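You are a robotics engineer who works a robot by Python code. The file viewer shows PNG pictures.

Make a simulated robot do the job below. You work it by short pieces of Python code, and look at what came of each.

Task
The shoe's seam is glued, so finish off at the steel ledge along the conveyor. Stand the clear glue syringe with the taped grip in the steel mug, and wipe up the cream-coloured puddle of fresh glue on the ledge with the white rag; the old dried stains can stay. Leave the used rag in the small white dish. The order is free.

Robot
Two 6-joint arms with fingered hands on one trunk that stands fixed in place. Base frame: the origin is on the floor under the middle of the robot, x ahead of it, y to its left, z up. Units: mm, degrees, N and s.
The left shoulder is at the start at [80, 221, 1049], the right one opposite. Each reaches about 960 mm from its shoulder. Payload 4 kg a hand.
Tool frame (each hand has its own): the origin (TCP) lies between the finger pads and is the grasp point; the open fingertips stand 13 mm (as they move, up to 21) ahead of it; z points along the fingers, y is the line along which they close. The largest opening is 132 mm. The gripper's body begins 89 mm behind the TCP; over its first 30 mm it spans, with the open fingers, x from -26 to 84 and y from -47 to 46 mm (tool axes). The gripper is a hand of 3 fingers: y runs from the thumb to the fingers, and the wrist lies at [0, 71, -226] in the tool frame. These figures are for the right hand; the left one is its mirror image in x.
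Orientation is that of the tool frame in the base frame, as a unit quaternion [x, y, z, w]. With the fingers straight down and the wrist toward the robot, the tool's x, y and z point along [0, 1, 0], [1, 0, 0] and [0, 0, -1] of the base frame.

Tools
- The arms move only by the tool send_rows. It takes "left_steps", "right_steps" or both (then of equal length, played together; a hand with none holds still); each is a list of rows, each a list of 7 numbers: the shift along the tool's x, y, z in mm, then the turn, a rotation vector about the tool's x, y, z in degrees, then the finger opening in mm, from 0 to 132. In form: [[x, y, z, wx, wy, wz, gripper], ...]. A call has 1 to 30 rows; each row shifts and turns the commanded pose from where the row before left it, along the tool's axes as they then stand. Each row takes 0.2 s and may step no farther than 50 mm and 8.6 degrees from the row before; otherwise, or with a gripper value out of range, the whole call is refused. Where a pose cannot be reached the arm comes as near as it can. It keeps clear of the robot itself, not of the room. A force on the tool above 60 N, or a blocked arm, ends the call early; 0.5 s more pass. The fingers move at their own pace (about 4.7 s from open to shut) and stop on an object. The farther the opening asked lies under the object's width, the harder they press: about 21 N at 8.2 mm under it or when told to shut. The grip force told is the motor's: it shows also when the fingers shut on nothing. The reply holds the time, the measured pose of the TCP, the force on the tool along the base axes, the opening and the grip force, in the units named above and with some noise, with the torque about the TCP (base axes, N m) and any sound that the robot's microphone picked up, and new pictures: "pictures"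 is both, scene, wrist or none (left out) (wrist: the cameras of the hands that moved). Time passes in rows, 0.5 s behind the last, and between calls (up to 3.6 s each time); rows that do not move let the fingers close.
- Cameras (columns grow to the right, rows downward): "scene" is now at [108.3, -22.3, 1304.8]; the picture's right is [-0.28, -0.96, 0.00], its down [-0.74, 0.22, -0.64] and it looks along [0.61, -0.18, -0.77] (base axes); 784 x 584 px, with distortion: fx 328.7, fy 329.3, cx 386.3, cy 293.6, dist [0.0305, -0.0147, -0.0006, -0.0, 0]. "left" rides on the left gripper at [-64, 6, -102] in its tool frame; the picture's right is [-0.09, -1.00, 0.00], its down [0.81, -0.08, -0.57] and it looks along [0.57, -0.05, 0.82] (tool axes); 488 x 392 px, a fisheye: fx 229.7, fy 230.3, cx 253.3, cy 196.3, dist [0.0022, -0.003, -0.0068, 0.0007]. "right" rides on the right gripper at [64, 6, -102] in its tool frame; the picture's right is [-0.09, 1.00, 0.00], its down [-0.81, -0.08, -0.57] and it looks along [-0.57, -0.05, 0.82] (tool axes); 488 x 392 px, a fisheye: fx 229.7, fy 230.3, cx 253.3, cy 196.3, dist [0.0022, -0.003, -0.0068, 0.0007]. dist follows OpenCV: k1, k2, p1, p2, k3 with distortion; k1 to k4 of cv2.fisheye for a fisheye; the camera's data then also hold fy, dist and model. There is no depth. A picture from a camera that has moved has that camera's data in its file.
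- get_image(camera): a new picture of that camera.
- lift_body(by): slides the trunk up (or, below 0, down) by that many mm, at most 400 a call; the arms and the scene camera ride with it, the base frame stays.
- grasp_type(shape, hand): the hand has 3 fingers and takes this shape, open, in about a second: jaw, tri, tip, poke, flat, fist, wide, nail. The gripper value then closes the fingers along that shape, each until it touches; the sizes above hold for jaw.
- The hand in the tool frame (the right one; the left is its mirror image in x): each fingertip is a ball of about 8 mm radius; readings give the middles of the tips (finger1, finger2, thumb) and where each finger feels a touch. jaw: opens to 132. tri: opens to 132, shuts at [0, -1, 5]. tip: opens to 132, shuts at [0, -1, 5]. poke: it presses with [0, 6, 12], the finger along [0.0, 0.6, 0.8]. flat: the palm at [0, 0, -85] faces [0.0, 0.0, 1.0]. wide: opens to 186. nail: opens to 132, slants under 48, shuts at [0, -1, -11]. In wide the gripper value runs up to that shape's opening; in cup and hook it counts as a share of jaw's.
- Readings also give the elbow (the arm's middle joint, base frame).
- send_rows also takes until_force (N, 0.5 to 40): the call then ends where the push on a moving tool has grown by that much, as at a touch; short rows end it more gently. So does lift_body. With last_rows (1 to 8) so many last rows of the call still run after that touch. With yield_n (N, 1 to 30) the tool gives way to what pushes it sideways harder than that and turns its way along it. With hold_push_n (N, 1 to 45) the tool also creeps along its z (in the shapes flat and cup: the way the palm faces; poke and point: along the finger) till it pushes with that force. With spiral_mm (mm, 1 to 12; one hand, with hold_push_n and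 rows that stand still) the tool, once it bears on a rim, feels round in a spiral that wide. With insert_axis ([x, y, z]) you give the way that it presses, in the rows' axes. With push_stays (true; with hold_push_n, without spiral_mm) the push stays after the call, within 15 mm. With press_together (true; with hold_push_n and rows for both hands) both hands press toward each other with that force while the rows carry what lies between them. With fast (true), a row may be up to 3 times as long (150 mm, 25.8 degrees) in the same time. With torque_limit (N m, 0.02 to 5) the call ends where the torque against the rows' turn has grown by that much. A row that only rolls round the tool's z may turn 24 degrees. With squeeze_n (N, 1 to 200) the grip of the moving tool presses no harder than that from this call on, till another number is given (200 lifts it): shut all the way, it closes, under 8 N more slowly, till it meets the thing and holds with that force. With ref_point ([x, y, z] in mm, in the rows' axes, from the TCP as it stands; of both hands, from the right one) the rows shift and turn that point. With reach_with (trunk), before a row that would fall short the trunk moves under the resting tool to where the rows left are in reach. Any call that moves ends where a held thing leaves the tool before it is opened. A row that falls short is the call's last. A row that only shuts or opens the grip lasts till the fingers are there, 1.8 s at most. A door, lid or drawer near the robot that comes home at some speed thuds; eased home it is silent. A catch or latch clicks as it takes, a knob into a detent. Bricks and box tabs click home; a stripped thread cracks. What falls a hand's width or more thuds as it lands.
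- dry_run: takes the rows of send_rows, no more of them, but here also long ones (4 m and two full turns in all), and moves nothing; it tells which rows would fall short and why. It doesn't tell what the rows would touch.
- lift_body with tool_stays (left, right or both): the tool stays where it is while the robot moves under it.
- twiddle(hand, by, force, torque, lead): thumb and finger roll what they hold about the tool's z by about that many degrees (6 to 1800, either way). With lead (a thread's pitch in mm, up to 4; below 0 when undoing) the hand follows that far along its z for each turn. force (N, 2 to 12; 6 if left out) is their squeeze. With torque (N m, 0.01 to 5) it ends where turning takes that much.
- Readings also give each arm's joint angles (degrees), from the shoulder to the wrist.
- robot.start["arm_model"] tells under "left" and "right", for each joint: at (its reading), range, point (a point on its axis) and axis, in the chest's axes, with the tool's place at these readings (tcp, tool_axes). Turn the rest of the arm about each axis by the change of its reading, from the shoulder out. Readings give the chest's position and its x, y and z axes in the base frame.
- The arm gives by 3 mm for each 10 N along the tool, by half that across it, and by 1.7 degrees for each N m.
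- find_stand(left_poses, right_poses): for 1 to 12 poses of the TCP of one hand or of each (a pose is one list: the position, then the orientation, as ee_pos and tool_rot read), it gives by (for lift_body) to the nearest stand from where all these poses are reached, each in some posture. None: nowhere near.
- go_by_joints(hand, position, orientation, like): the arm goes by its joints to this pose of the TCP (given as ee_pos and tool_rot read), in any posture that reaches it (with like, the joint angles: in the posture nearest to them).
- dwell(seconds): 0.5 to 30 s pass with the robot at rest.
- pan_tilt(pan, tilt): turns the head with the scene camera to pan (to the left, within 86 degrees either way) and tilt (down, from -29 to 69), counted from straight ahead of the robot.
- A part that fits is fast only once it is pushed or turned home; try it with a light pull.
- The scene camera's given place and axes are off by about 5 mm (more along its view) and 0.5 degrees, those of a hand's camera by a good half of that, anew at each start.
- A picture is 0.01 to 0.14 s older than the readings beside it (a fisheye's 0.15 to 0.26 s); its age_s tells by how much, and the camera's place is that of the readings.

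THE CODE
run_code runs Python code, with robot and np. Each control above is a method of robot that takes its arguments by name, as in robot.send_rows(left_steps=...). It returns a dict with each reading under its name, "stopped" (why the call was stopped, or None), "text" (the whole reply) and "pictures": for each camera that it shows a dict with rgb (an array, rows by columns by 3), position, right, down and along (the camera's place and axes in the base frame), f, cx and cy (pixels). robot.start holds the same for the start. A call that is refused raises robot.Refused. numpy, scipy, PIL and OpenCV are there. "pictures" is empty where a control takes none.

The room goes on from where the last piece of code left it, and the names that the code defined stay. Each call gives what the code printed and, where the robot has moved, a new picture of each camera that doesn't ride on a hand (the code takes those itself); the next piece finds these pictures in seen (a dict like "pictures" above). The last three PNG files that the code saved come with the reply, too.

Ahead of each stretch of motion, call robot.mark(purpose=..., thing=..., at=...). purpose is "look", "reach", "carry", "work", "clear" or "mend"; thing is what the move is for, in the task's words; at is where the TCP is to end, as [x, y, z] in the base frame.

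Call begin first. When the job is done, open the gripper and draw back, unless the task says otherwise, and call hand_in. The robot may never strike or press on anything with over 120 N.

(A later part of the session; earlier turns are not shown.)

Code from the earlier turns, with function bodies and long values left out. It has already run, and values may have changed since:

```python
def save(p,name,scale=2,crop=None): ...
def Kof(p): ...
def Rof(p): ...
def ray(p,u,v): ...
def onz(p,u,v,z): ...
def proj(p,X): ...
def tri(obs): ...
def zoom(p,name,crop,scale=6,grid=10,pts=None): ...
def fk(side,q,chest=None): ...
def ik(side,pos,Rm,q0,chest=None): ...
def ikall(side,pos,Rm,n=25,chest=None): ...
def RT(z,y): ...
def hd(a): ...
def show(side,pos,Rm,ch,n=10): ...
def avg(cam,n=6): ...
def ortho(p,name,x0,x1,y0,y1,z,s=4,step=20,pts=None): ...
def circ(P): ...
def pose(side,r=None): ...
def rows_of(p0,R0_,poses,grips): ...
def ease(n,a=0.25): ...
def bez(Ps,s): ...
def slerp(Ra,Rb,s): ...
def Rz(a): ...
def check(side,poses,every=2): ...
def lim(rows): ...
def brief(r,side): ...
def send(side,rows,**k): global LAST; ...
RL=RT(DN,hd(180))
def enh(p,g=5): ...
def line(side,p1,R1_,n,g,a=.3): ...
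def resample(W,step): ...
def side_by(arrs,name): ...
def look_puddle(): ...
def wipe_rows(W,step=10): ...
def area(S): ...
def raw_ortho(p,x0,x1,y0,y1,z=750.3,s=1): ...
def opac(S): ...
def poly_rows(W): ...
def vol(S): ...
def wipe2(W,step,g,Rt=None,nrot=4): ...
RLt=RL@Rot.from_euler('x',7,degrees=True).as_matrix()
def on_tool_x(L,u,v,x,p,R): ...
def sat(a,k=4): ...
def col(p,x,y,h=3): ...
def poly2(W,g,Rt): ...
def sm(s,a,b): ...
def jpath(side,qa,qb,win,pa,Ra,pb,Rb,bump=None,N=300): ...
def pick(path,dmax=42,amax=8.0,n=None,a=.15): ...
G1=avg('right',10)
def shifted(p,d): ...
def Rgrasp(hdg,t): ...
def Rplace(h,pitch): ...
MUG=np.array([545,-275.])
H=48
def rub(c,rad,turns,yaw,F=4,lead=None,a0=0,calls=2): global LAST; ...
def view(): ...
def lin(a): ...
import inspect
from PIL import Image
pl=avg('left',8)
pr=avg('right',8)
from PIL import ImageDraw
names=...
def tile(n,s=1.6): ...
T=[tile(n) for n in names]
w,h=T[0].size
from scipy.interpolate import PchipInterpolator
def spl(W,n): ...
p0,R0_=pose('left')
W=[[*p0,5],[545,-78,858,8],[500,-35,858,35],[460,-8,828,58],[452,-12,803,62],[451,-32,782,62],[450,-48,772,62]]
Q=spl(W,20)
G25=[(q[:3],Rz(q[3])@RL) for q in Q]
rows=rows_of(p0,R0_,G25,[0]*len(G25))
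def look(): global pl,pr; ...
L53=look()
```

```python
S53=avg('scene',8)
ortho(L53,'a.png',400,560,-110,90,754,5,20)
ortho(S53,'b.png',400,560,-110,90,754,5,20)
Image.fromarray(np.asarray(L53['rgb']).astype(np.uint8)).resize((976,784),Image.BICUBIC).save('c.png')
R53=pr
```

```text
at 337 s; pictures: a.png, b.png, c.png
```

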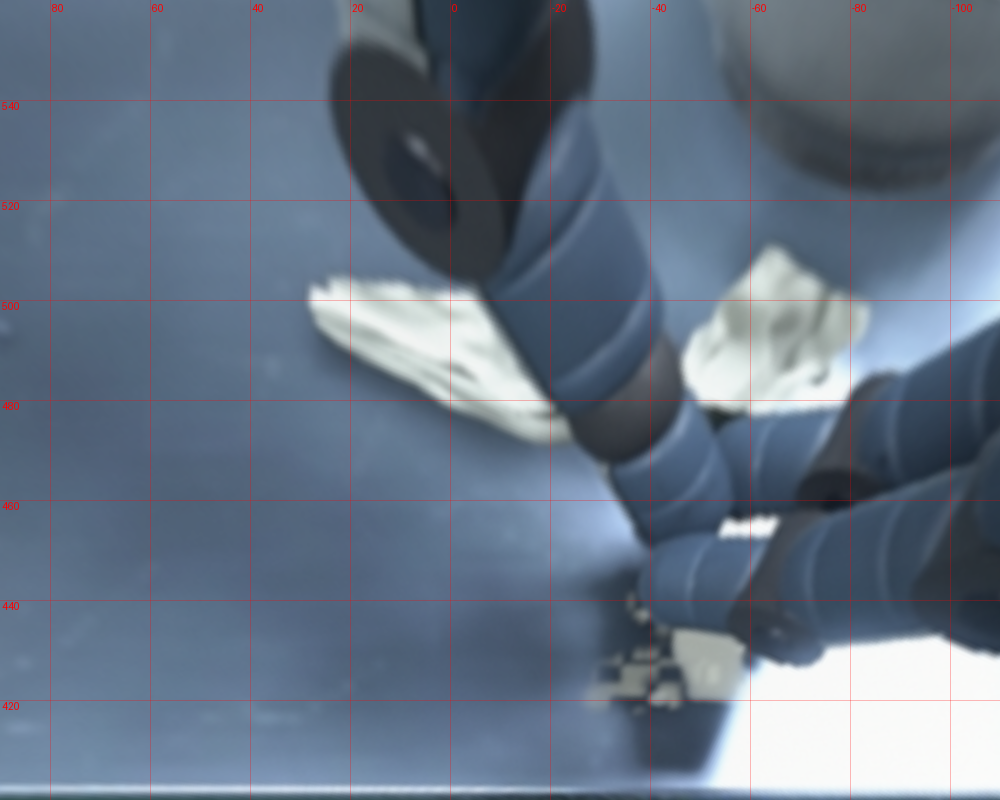

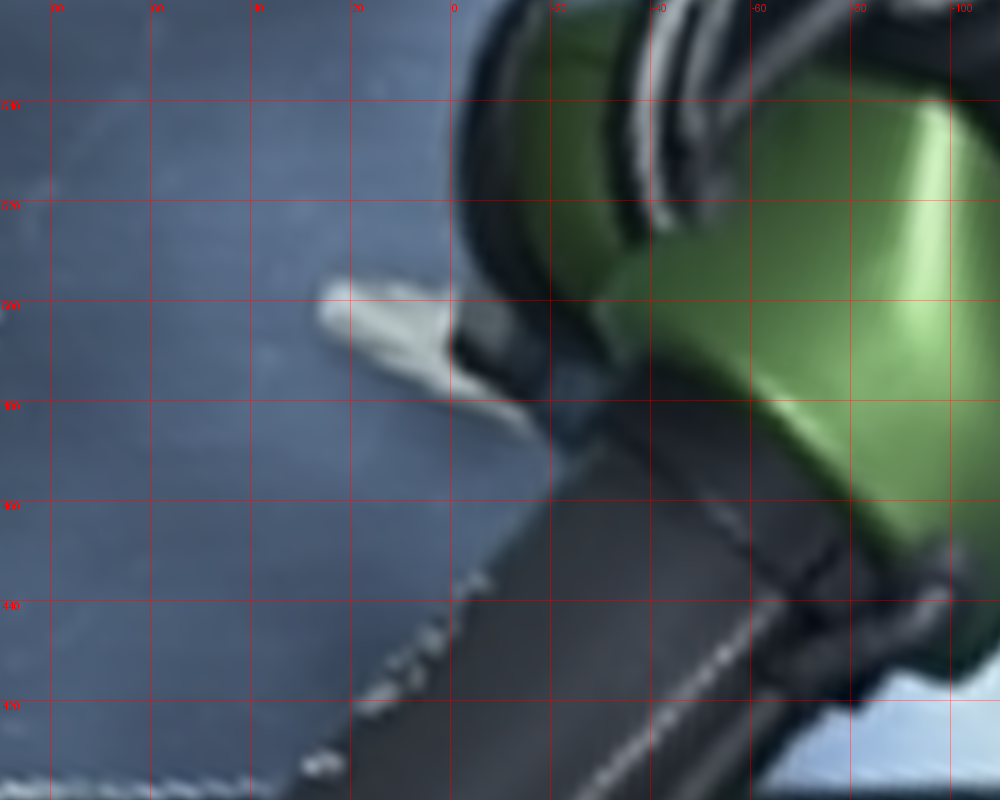

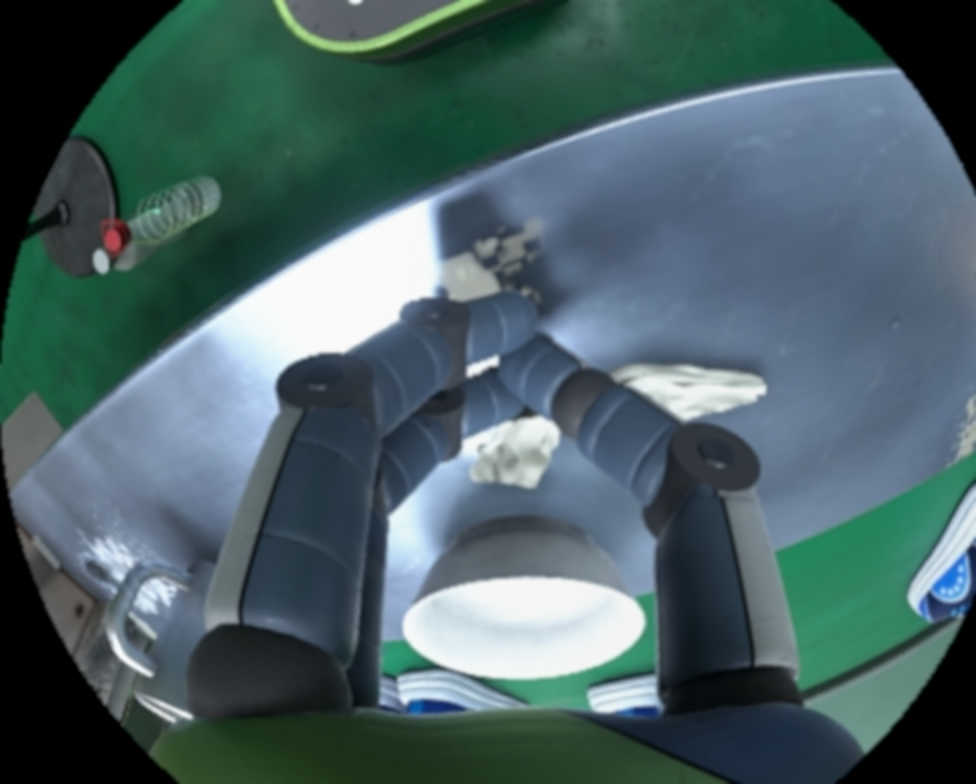

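```python
p0,R0_=pose('left')
W=[[*p0,62],[452,-46,786,54],[467,-38,797,30],[484,-30,792,10]]
Q=spl(W,12)
G26=[(q[:3],Rz(q[3])@RL) for q in Q]
rows=rows_of(p0,R0_,G26,[0,8]+[52]*10)
print(np.abs(np.array(rows)).max(0))
robot.mark(purpose='mend',thing='pick up the white rag again after it slipped',at=[484,-30,764])
send('left',rows)
L54=look()
ortho(L54,'a.png',410,540,-110,50,754,6,20)
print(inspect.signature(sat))
```

```text
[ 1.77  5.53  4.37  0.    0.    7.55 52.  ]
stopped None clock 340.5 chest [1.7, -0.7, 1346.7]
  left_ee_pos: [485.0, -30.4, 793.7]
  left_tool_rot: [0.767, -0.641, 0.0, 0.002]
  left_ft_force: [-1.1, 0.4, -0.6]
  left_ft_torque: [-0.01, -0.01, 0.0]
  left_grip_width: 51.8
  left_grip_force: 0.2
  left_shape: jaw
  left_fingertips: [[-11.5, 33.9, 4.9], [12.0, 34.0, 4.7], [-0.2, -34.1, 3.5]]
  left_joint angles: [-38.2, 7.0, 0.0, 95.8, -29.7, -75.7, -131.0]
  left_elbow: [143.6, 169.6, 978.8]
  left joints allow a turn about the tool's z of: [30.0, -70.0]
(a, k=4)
at 341 s; pictures: scene, b.png, a.png
```

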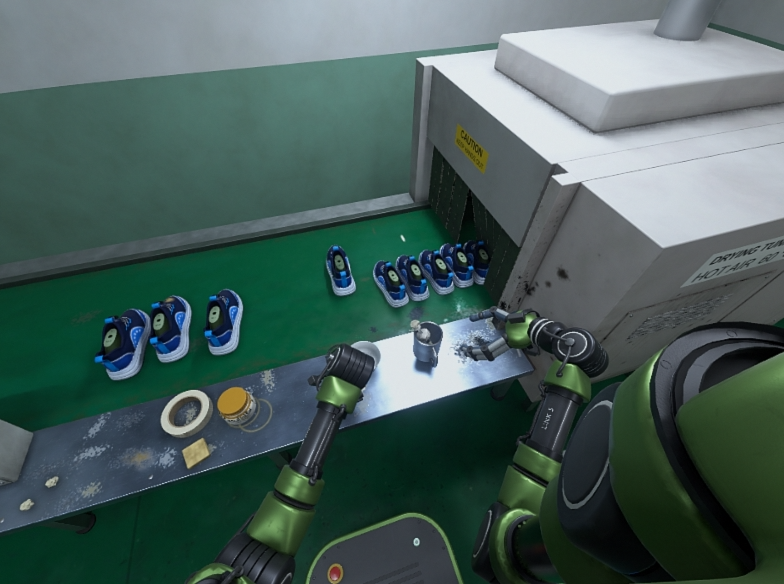

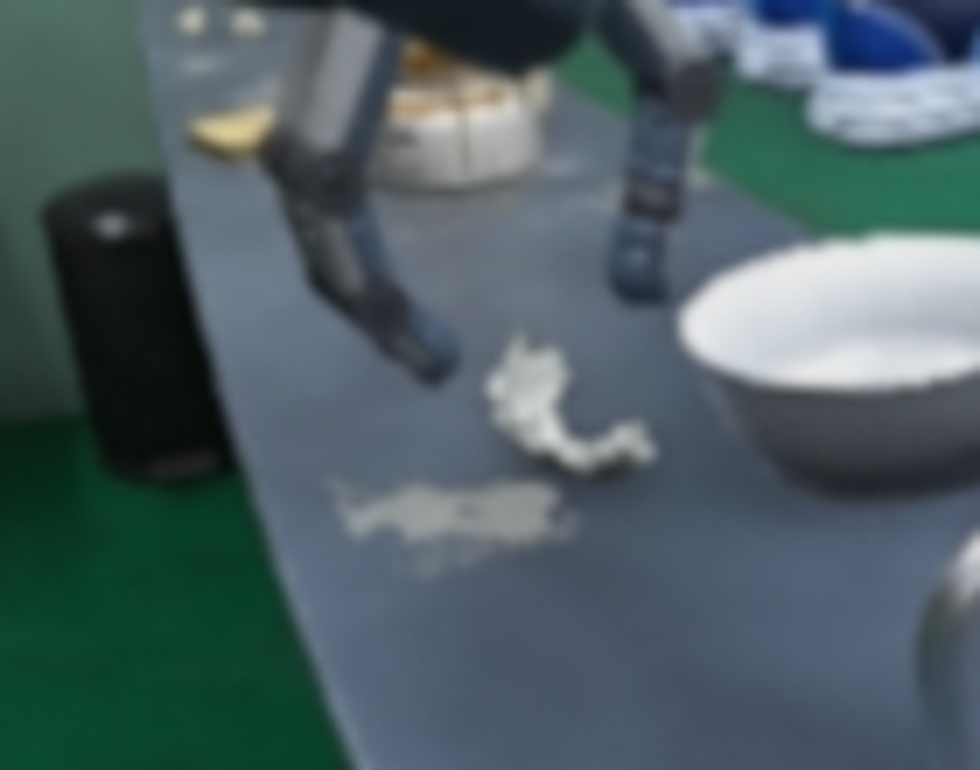

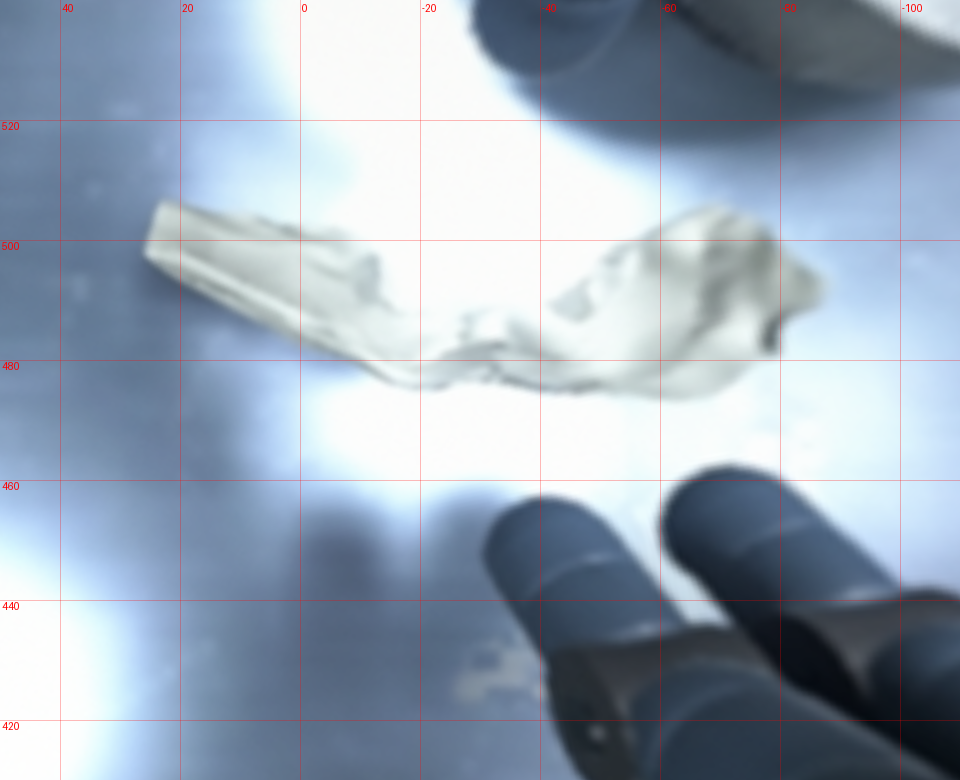

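```python
L54=avg('left',16)
A=raw_ortho(L54,460,520,-100,40,754,9)[0]
B=sat(A,6)
A2=raw_ortho(L53,460,520,-100,40,754,9)[0]
Image.fromarray(np.clip(np.vstack([A,B]),0,255).astype(np.uint8)).save('a.png')
Image.fromarray(np.clip(np.vstack([A2,sat(A2,6)]),0,255).astype(np.uint8)).save('b.png')
T=[]
for n in ['L12','L15','L20','L23','L30','L43']:
    a=raw_ortho(globals()[n],410,500,-140,20,754,4)[0]; T.append(np.clip(sat(a,5),0,255).astype(np.uint8))
Image.fromarray(np.vstack([np.hstack(T[0:2]),np.hstack(T[2:4]),np.hstack(T[4:6])])).save('c.png')
```

```text
at 341 s; pictures: a.png, b.png, c.png
```

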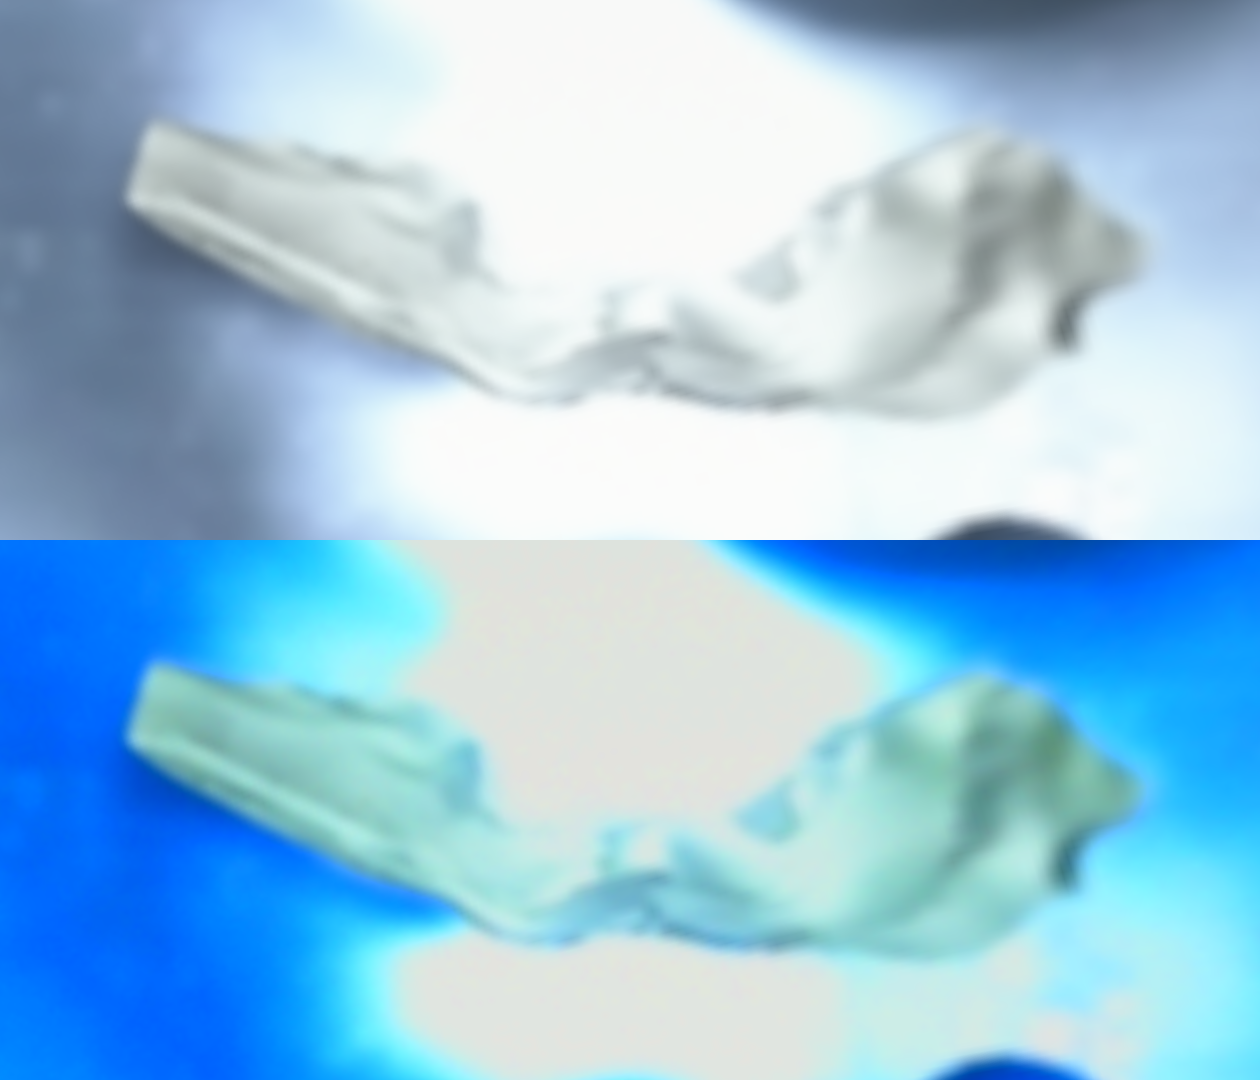

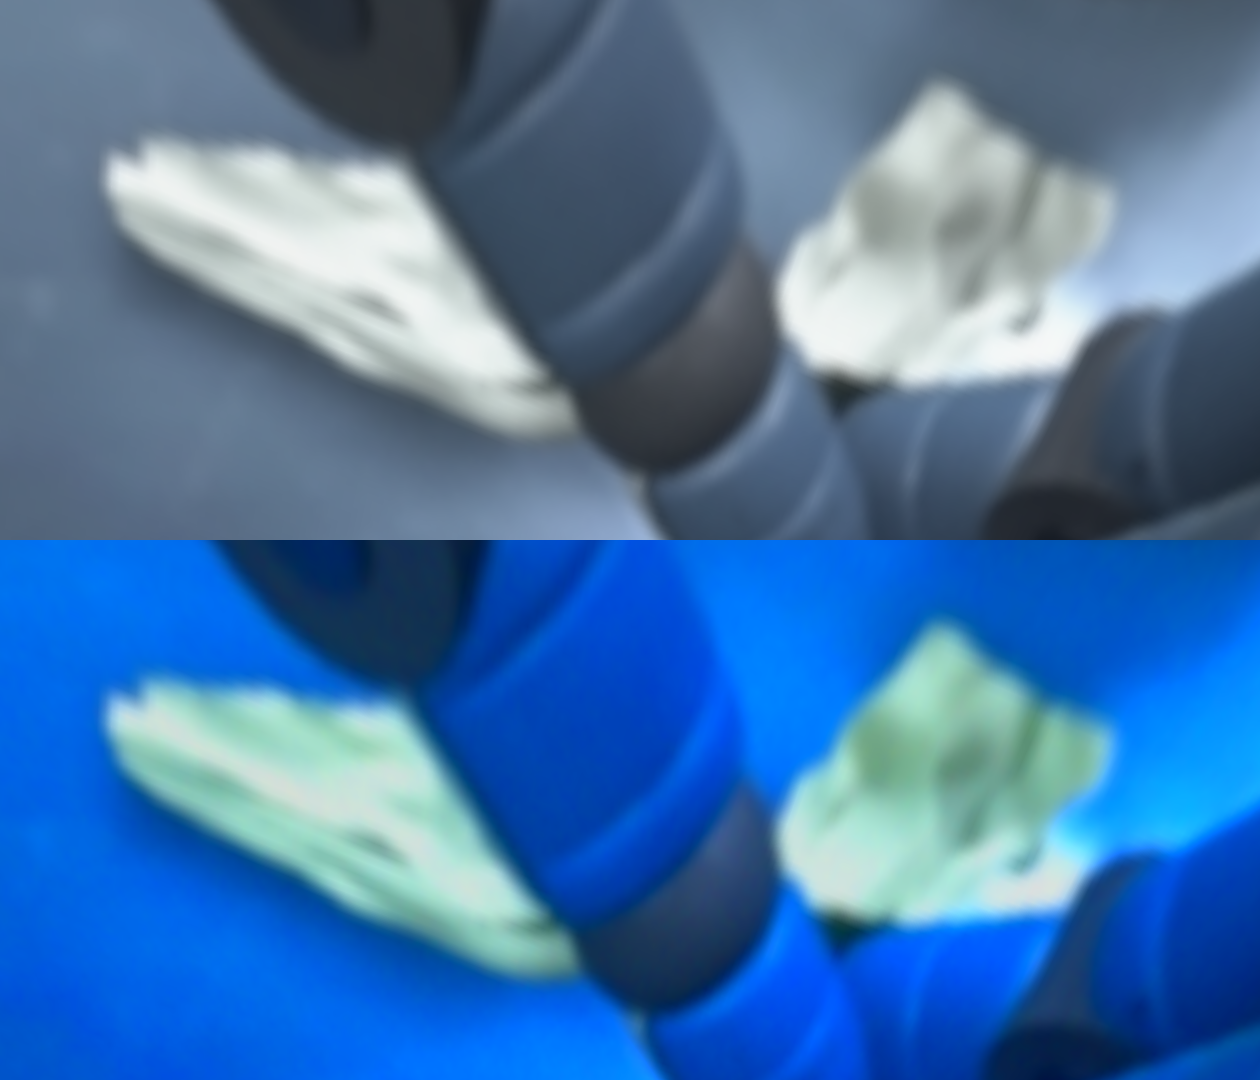

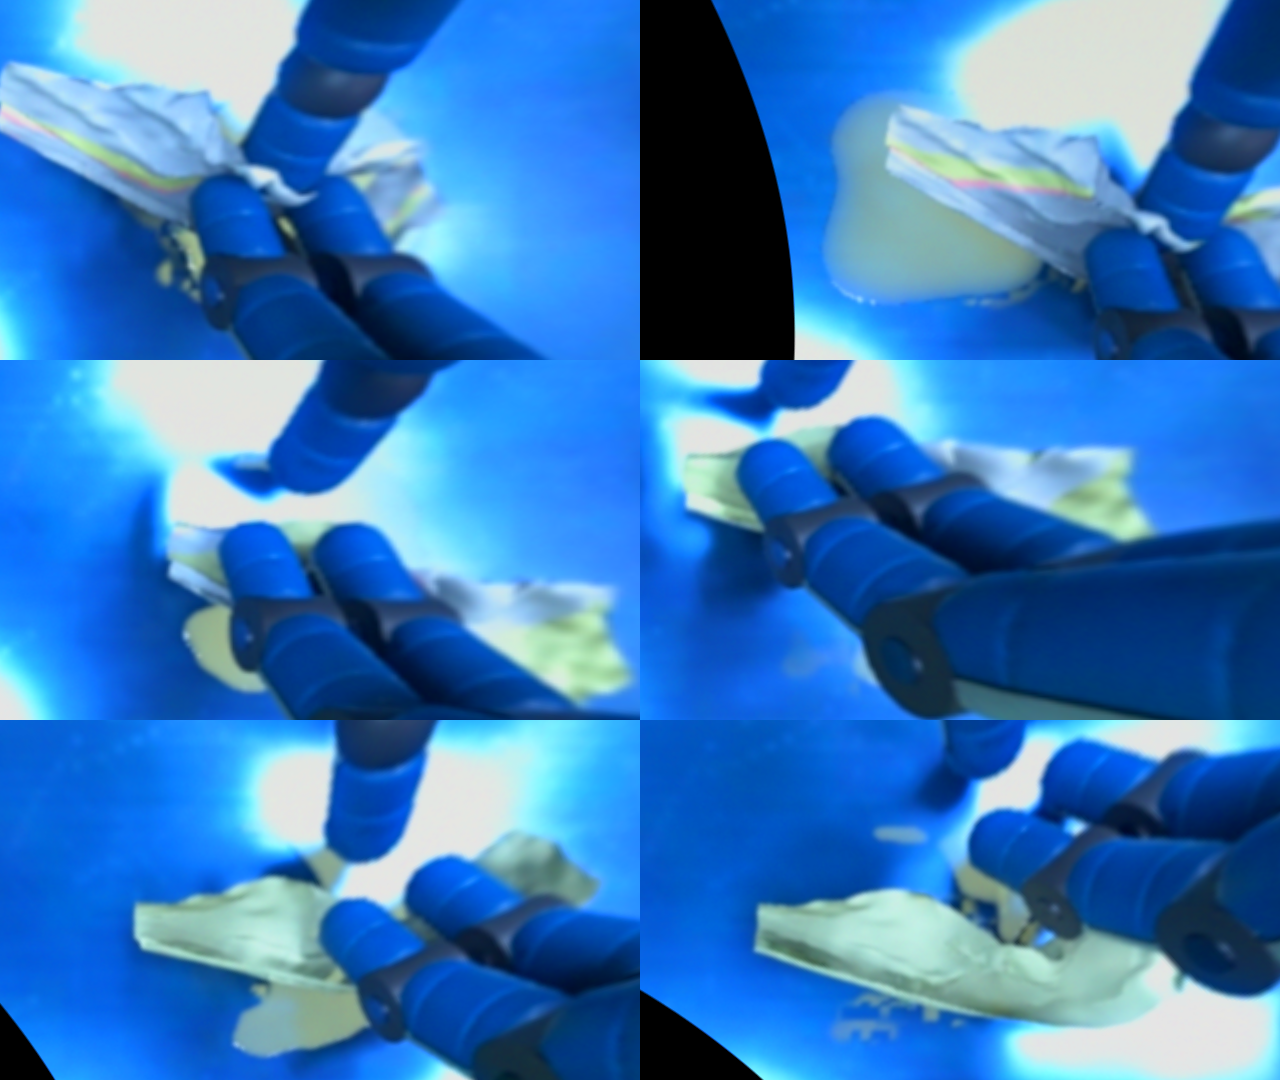

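```python
T=[]
for n in ['L15','L20','L22','L23','L26','L28','L30','L33','L35','L38','L41','L43','L45','L47','L48','L50','L52','L53','L54']:
    a=np.asarray(globals()[n]['rgb']).astype(float)[70:260,160:390]
    im=Image.fromarray(np.clip(sat(a,5),0,255).astype(np.uint8)).resize((299,247),Image.BICUBIC); ImageDraw.Draw(im).text((3,3),n,fill=(255,0,0)); T.append(im)
M=Image.new('RGB',(299*5,247*4))
for i,im in enumerate(T): M.paste(im,((i%5)*299,(i//5)*247))
M.save('a.png')
for n in ['L15','L20','L22','L23','L26','L28','L30','L33','L35','L38','L41','L43','L45','L47','L48','L50','L52','L53','L54']:
    a=np.asarray(globals()[n]['rgb']).astype(float)
    print(n, a[365:385,200:290].mean((0,1)).round(1))
```

```text
L15 [44.6 68.6 43.3]
L20 [45.9 71.7 47.2]
L22 [47.5 74.7 48.6]
L23 [45.  70.2 45.9]
L26 [41.6 65.4 41.7]
L28 [43.6 67.4 43.4]
L30 [45.  70.8 45.6]
L33 [44.7 70.2 45.2]
L35 [48.3 75.  46.9]
L38 [45.  71.2 45.6]
L41 [46.6 73.1 46.2]
L43 [48.9 74.4 46.8]
L45 [46.2 71.3 45.8]
L47 [52.9 80.5 49.7]
L48 [40.7 65.  41.3]
L50 [47.5 73.5 45.1]
L52 [46.5 72.4 44.4]
L53 [36.6 60.  37.4]
L54 [49.  74.9 48. ]
at 341 s; pictures: a.png
```

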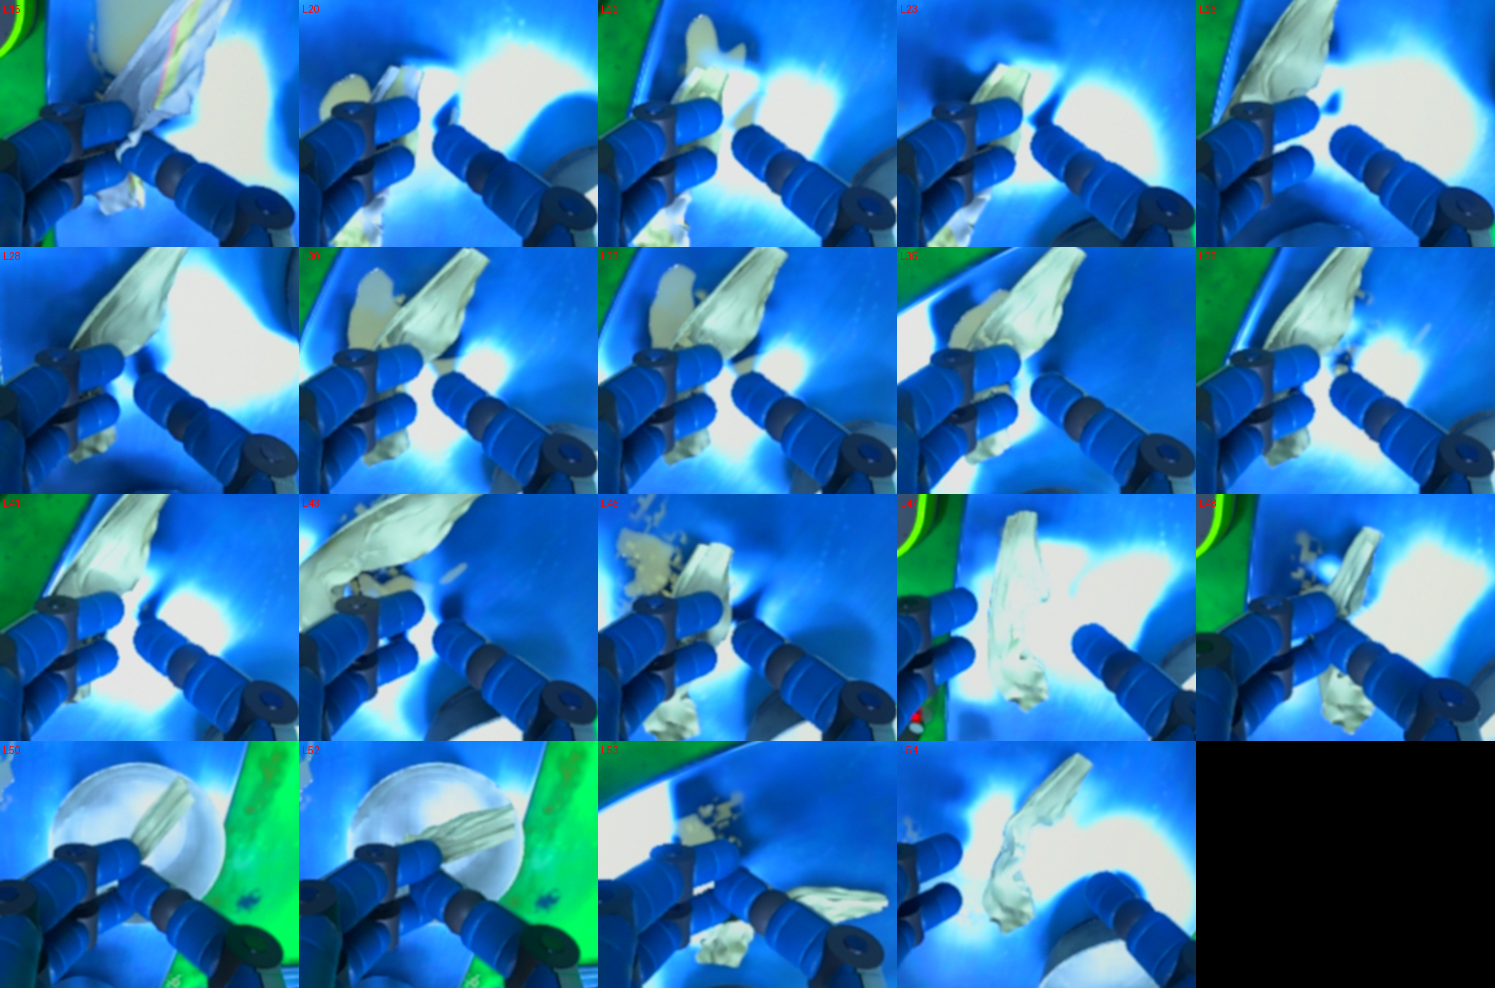

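```python
Rw=Rz(3)@RLt
off=Rw@np.array([0,23,5.]); print(off, Rw@np.array([0,-23.5,3.5]))
p1=np.array([481,-32,768.])-off
p0,R0_=pose('left')
n=7; u=np.arange(1,n+1)/n; u=u*u*(3-2*u)*.6+u*.4
G27=[(p0+(p1-p0)*np.array([s,s,s**1.6]),slerp(R0_,Rw,s)) for s in u]
rows=rows_of(p0,R0_,G27,[30]*n)
print(p1, 'thumb tip',p1+Rw@np.array([0,-23.5,3.5]),'thumb outer',p1+Rw@np.array([0,-52,-14]),p1+Rw@np.array([0,-58,-26]))
for q in (p1+Rw@np.array([0,-43,-14]),p1+Rw@np.array([0,-49,-26])): print(np.hypot(q[0]-564,q[1]+86),q[2])
```

```text
[-22.19  -1.16  -7.77] [23.72  1.24 -0.61]
[503.19 -30.84 775.77] thumb tip [526.91 -29.59 775.16] thumb outer [553.03 -28.23 796.  ] [557.51 -27.99 808.64]
60.662130896550174 794.9017535459249
59.56939591803535 807.5435234260516
at 341 s; pictures: none, as the robot has not moved
```

```python
Rw=Rz(10)@RLt
off=Rw@np.array([0,23,5.])
p1=np.array([481,-32,768.])-off
G27=[(p0+(p1-p0)*np.array([s,s,s**1.6]),slerp(R0_,Rw,s)) for s in u]
rows=rows_of(p0,R0_,G27,[30]*n)
robot.mark(purpose='work',thing='wipe up the rest of the puddle of fresh glue with the white rag',at=[474,16,767])
send('left',rows)
p,R=pose('left')
rows=rows_of(p,R,[(p+np.array([0,0,-1.8*k]),R) for k in range(1,9)],[30]*8)
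send('left',rows,until_force=3)
L55=look()
```

```text
stopped None clock 342.4 chest [1.7, -0.7, 1346.7]
  left_ee_pos: [503.2, -29.0, 773.2]
  left_tool_rot: [0.765, -0.641, 0.038, -0.048]
  left_ft_force: [-0.1, 0.3, -0.2]
  left_ft_torque: [-0.03, 0.0, -0.03]
  left_grip_width: 29.7
  left_grip_force: 0.0
  left_shape: jaw
  left_fingertips: [[-11.7, 21.5, 5.4], [11.8, 23.3, 4.3], [-0.2, -24.1, 4.5]]
  left_joint angles: [-39.3, 6.0, 0.0, 92.2, -36.9, -68.0, -125.8]
  left_elbow: [136.6, 172.8, 977.3]
  left joints allow a turn about the tool's z of: [30.0, -80.0]
stopped stopped in row 7 (left hand): the force on the tool changed by as much as was asked; the commanded pose now lies on the row's line, as far along as the tool got clock 344.3 chest [1.7, -0.8, 1346.7]
  left_ee_pos: [503.0, -27.6, 767.0]
  left_tool_rot: [0.766, -0.64, 0.038, -0.048]
  left_ft_force: [-0.1, -1.1, 0.8]
  left_ft_torque: [0.0, 0.04, -0.03]
  left_grip_width: 28.9
  left_grip_force: 0.0
  left_shape: jaw
  left_fingertips: [[-12.0, 23.4, 6.0], [11.8, 23.3, 4.3], [-0.2, -24.1, 4.5]]
  left_joint angles: [-39.2, 6.0, 0.0, 91.2, -37.2, -67.2, -125.2]
  left_elbow: [136.6, 172.8, 977.3]
  left joints allow a turn about the tool's z of: [30.0, -80.0]
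  stopped in row 7 (left hand): the force on the tool changed by as much as was asked; the commanded pose now lies on the row's line, as far along as the tool got
at 344 s; pictures: scene, a.png, b.png
```

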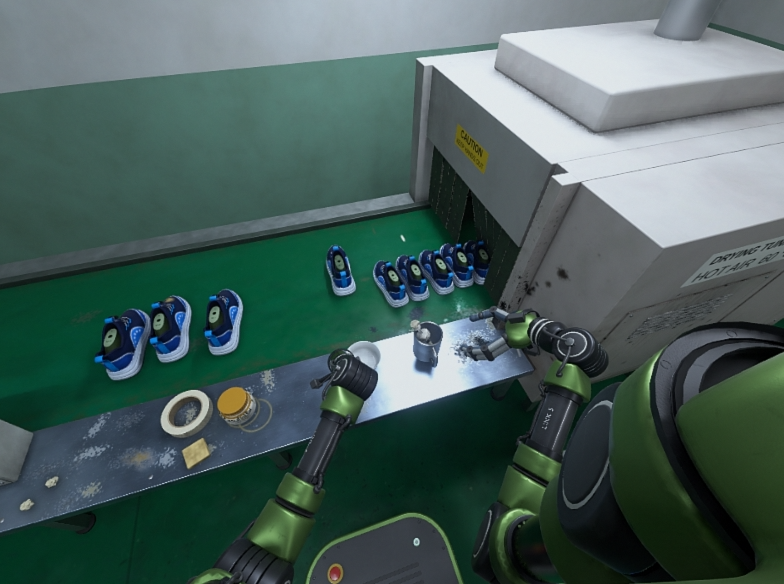

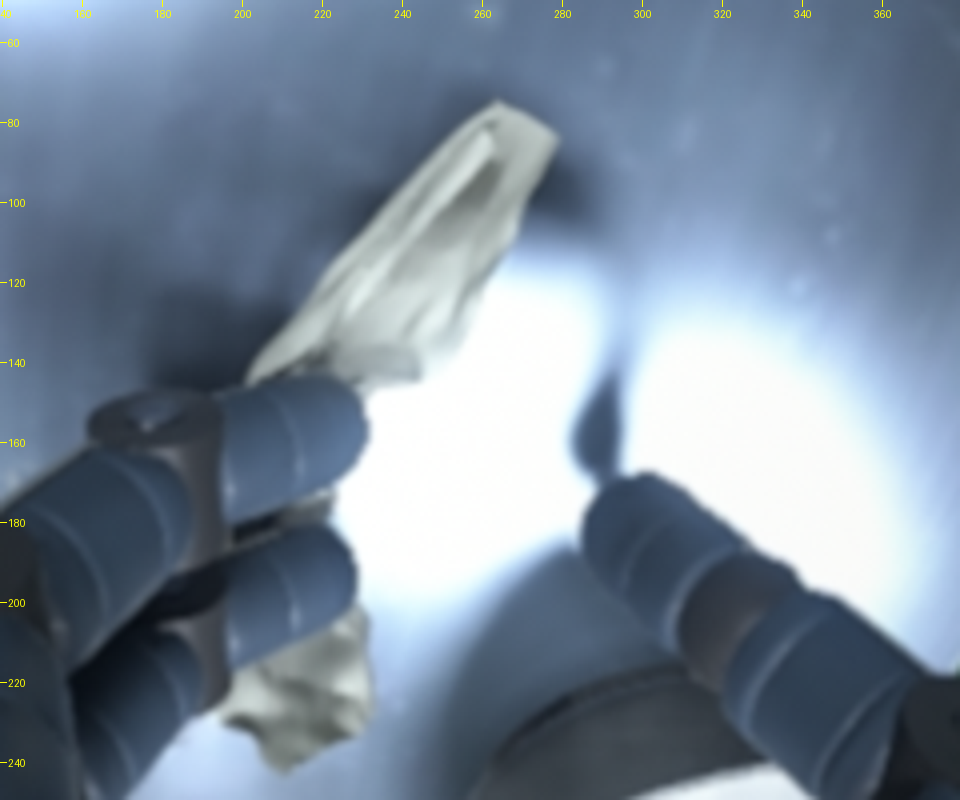

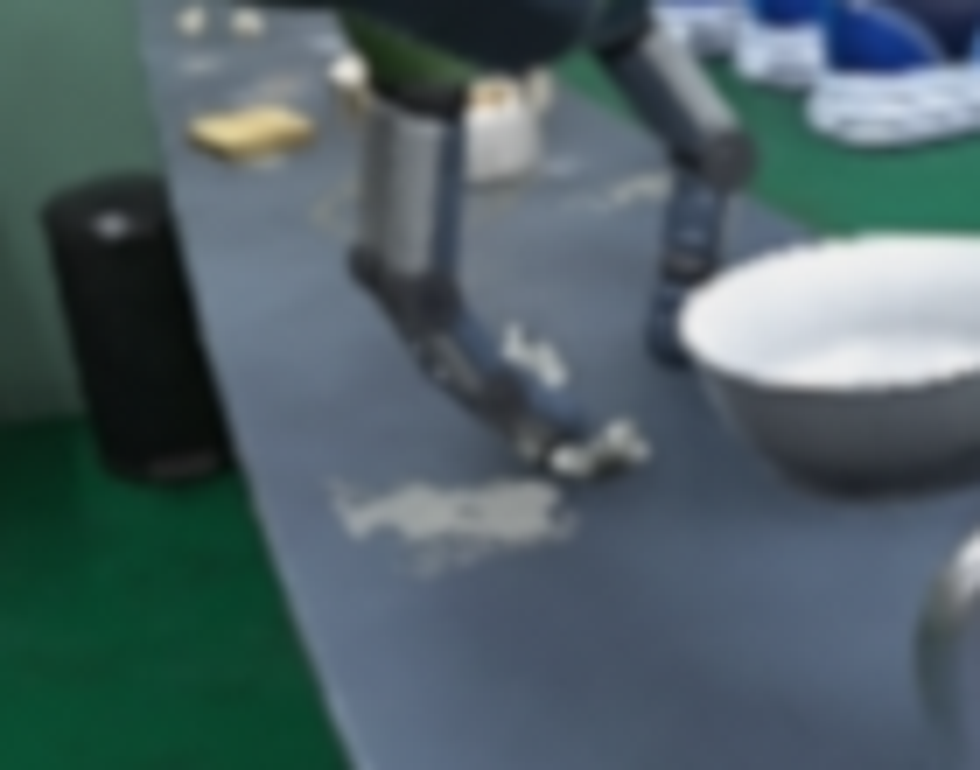

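```python
p,R=pose('left')
F0=p+off; print(F0)
W=[[F0[0],F0[1],0],[466,-41,0],[452,-53,0],[442,-63,0],[431,-57,0],[434,-30,0],[444,-8,0],[452,12,0]]
Q=spl(W,30)
G28=[(np.array([q[0]-off[0],q[1]-off[1],p[2]]),R) for q in Q]
rows=rows_of(p,R,G28,[30]*30)
send('left',rows,hold_push_n=6)
L56=look(); R56=pr
ortho(L56,'a.png',395,530,-130,60,750.3,5,20)
```

```text
[481.12 -31.46 759.23]
stopped None clock 350.7 chest [1.0, -0.5, 1347.3]
  left_ee_pos: [473.9, 12.9, 767.8]
  left_tool_rot: [0.766, -0.64, 0.038, -0.048]
  left_ft_force: [0.2, -1.8, 5.2]
  left_ft_torque: [-0.03, 0.09, 0.02]
  left_grip_width: 29.2
  left_grip_force: 0.1
  left_shape: jaw
  left_fingertips: [[-11.9, 22.5, 5.3], [11.8, 23.3, 4.3], [-0.2, -24.1, 4.5]]
  left_joint angles: [-36.9, -1.5, 0.0, 99.8, -35.7, -66.7, -127.9]
  left_elbow: [104.1, 204.6, 970.9]
  left joints allow a turn about the tool's z of: [30.0, -80.0]
at 351 s; pictures: scene, b.png, a.png
```

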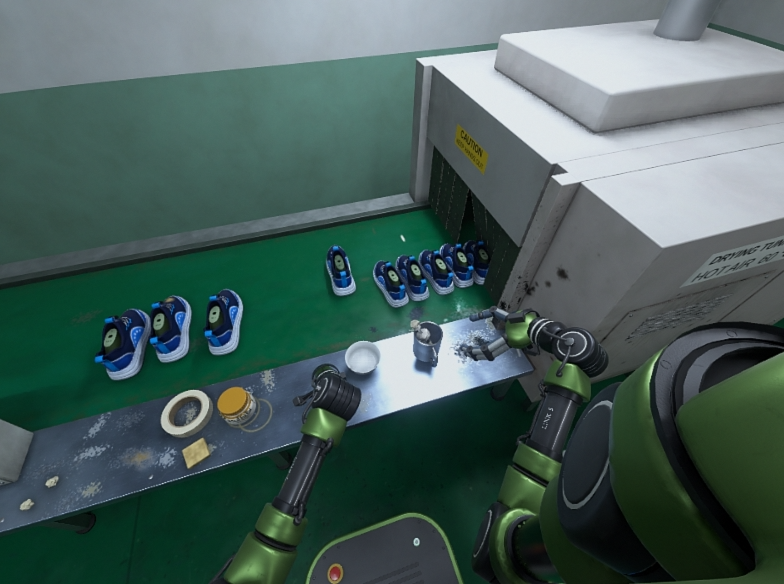

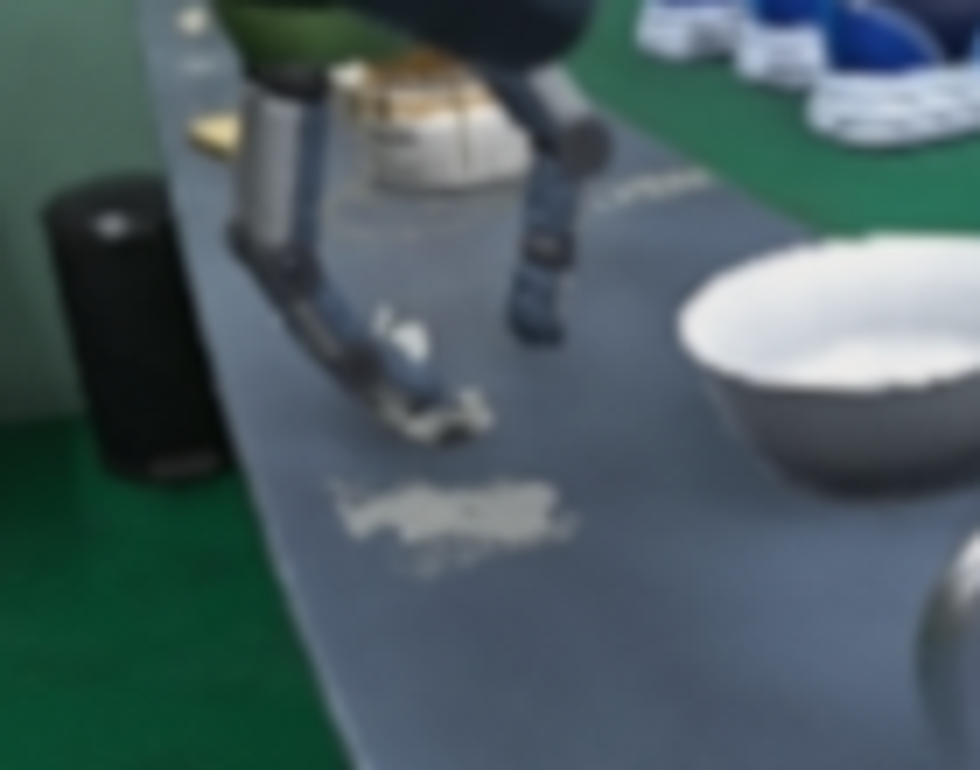

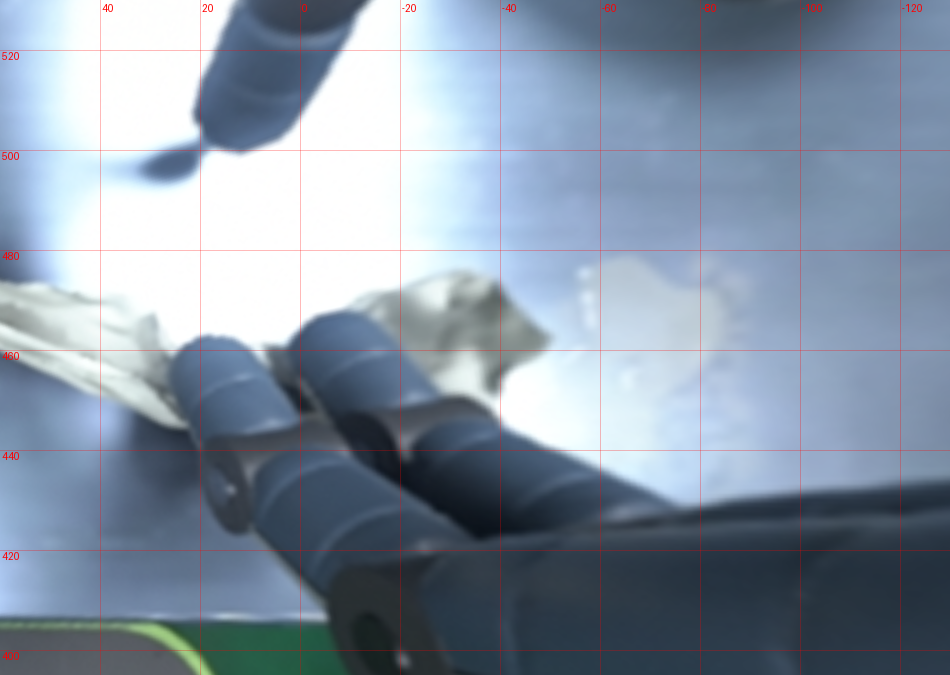

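```python
R56=avg('right',12)
out=[]
for p_ in (R53,R56):
    a=np.asarray(p_['rgb']).astype(float)[62:92,330:380]
    c_=a[...,0]-0.75*a[...,2]
    bg=np.median(np.r_[c_[:3].ravel(),c_[:,:4].ravel()])
    m=c_[2:24,4:46]-bg
    print(round(m.sum()), round(np.sort(m.ravel())[-40:].mean(),1), a[:3].mean((0,1)).round(1))
    out.append(np.asarray(Image.fromarray(a[::-1,::-1].astype(np.uint8)).resize((700,420),Image.BICUBIC)))
Image.fromarray(np.hstack(out)).save('a.png')
S56=avg('scene',10)
ortho(S56,'b.png',395,640,-340,60,750.3,3,20)
ortho(L56,'c.png',410,520,-70,90,755,6,20)
```

```text
11065 40.2 [ 73.9  87.1 103.6]
9468 38.3 [ 74.2  87.7 104.5]
at 351 s; pictures: a.png, b.png, c.png
```

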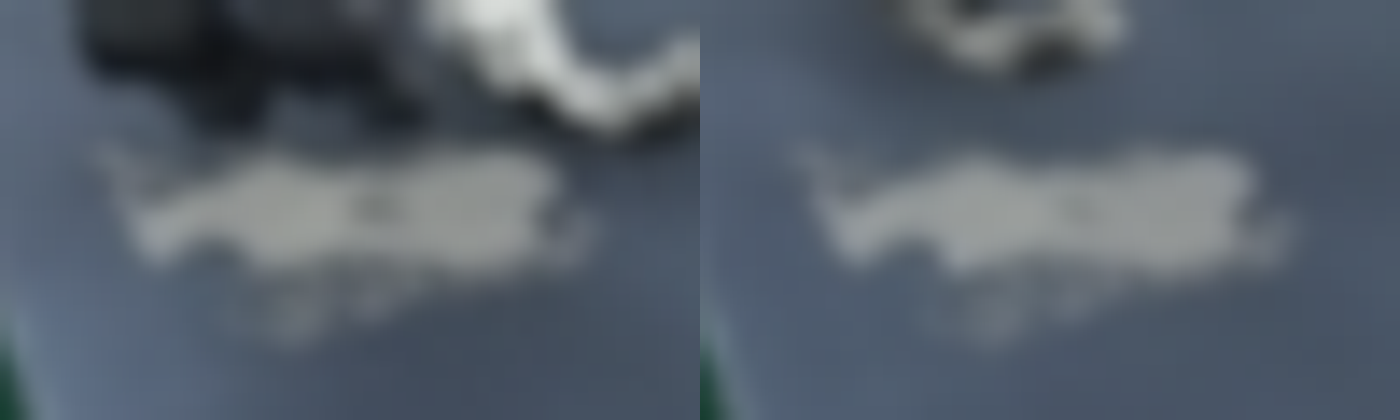

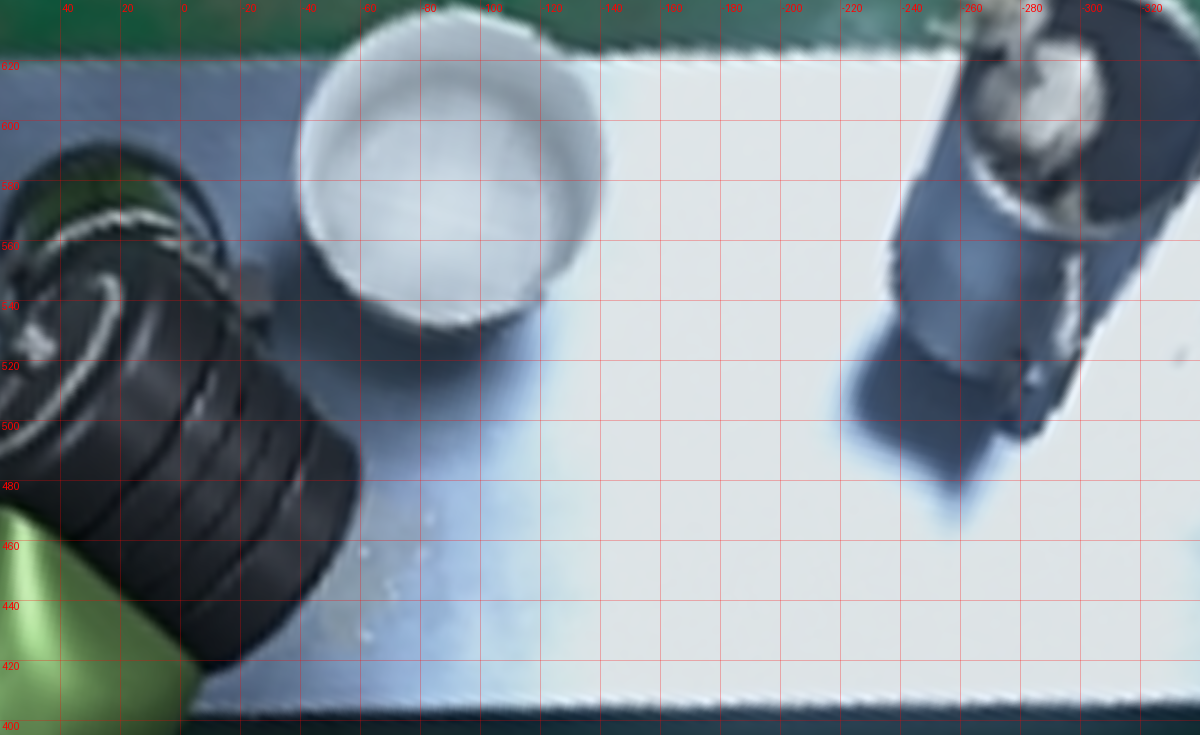

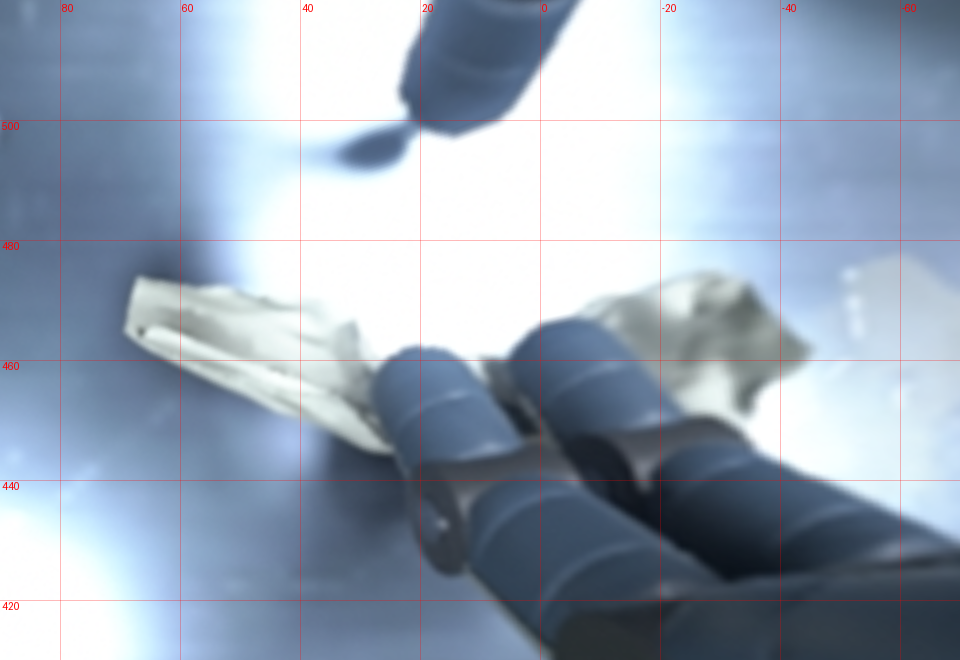

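```python
ims=[]
for n in ['S1','S29','S30','S31']:
    a=np.asarray(globals()[n]['rgb']).astype(np.uint8)[270:440,340:560]
    im=Image.fromarray(a).resize((660,510),Image.BICUBIC); ImageDraw.Draw(im).text((3,3),n,fill=(255,0,0)); ims.append(np.asarray(im))
Image.fromarray(np.vstack([np.hstack(ims[:2]),np.hstack(ims[2:])])).save('a.png')
box=np.array([[x_,y_,z_] for x_ in(-28,28,84) for y_ in(-84,82) for z_ in(-138,13) if not(x_==84 and z_==13)]+[[0,71,-226]],float)
for i,g in enumerate(G1):
    if i%2==0 or i==len(G1)-1:
        P_=g[0]+box@g[1].T
        print(i,np.round(g[0]),'lowest',round(P_[:,2].min()),'max x',round(P_[:,0].max()))
print(MUG,H)
```

```text
Traceback (most recent call last):
  File "code103", line 9, in <module>
    P_=g[0]+box@g[1].T
                ^^^^^^
AttributeError: 'str' object has no attribute 'T'
at 351 s; pictures: a.png
```

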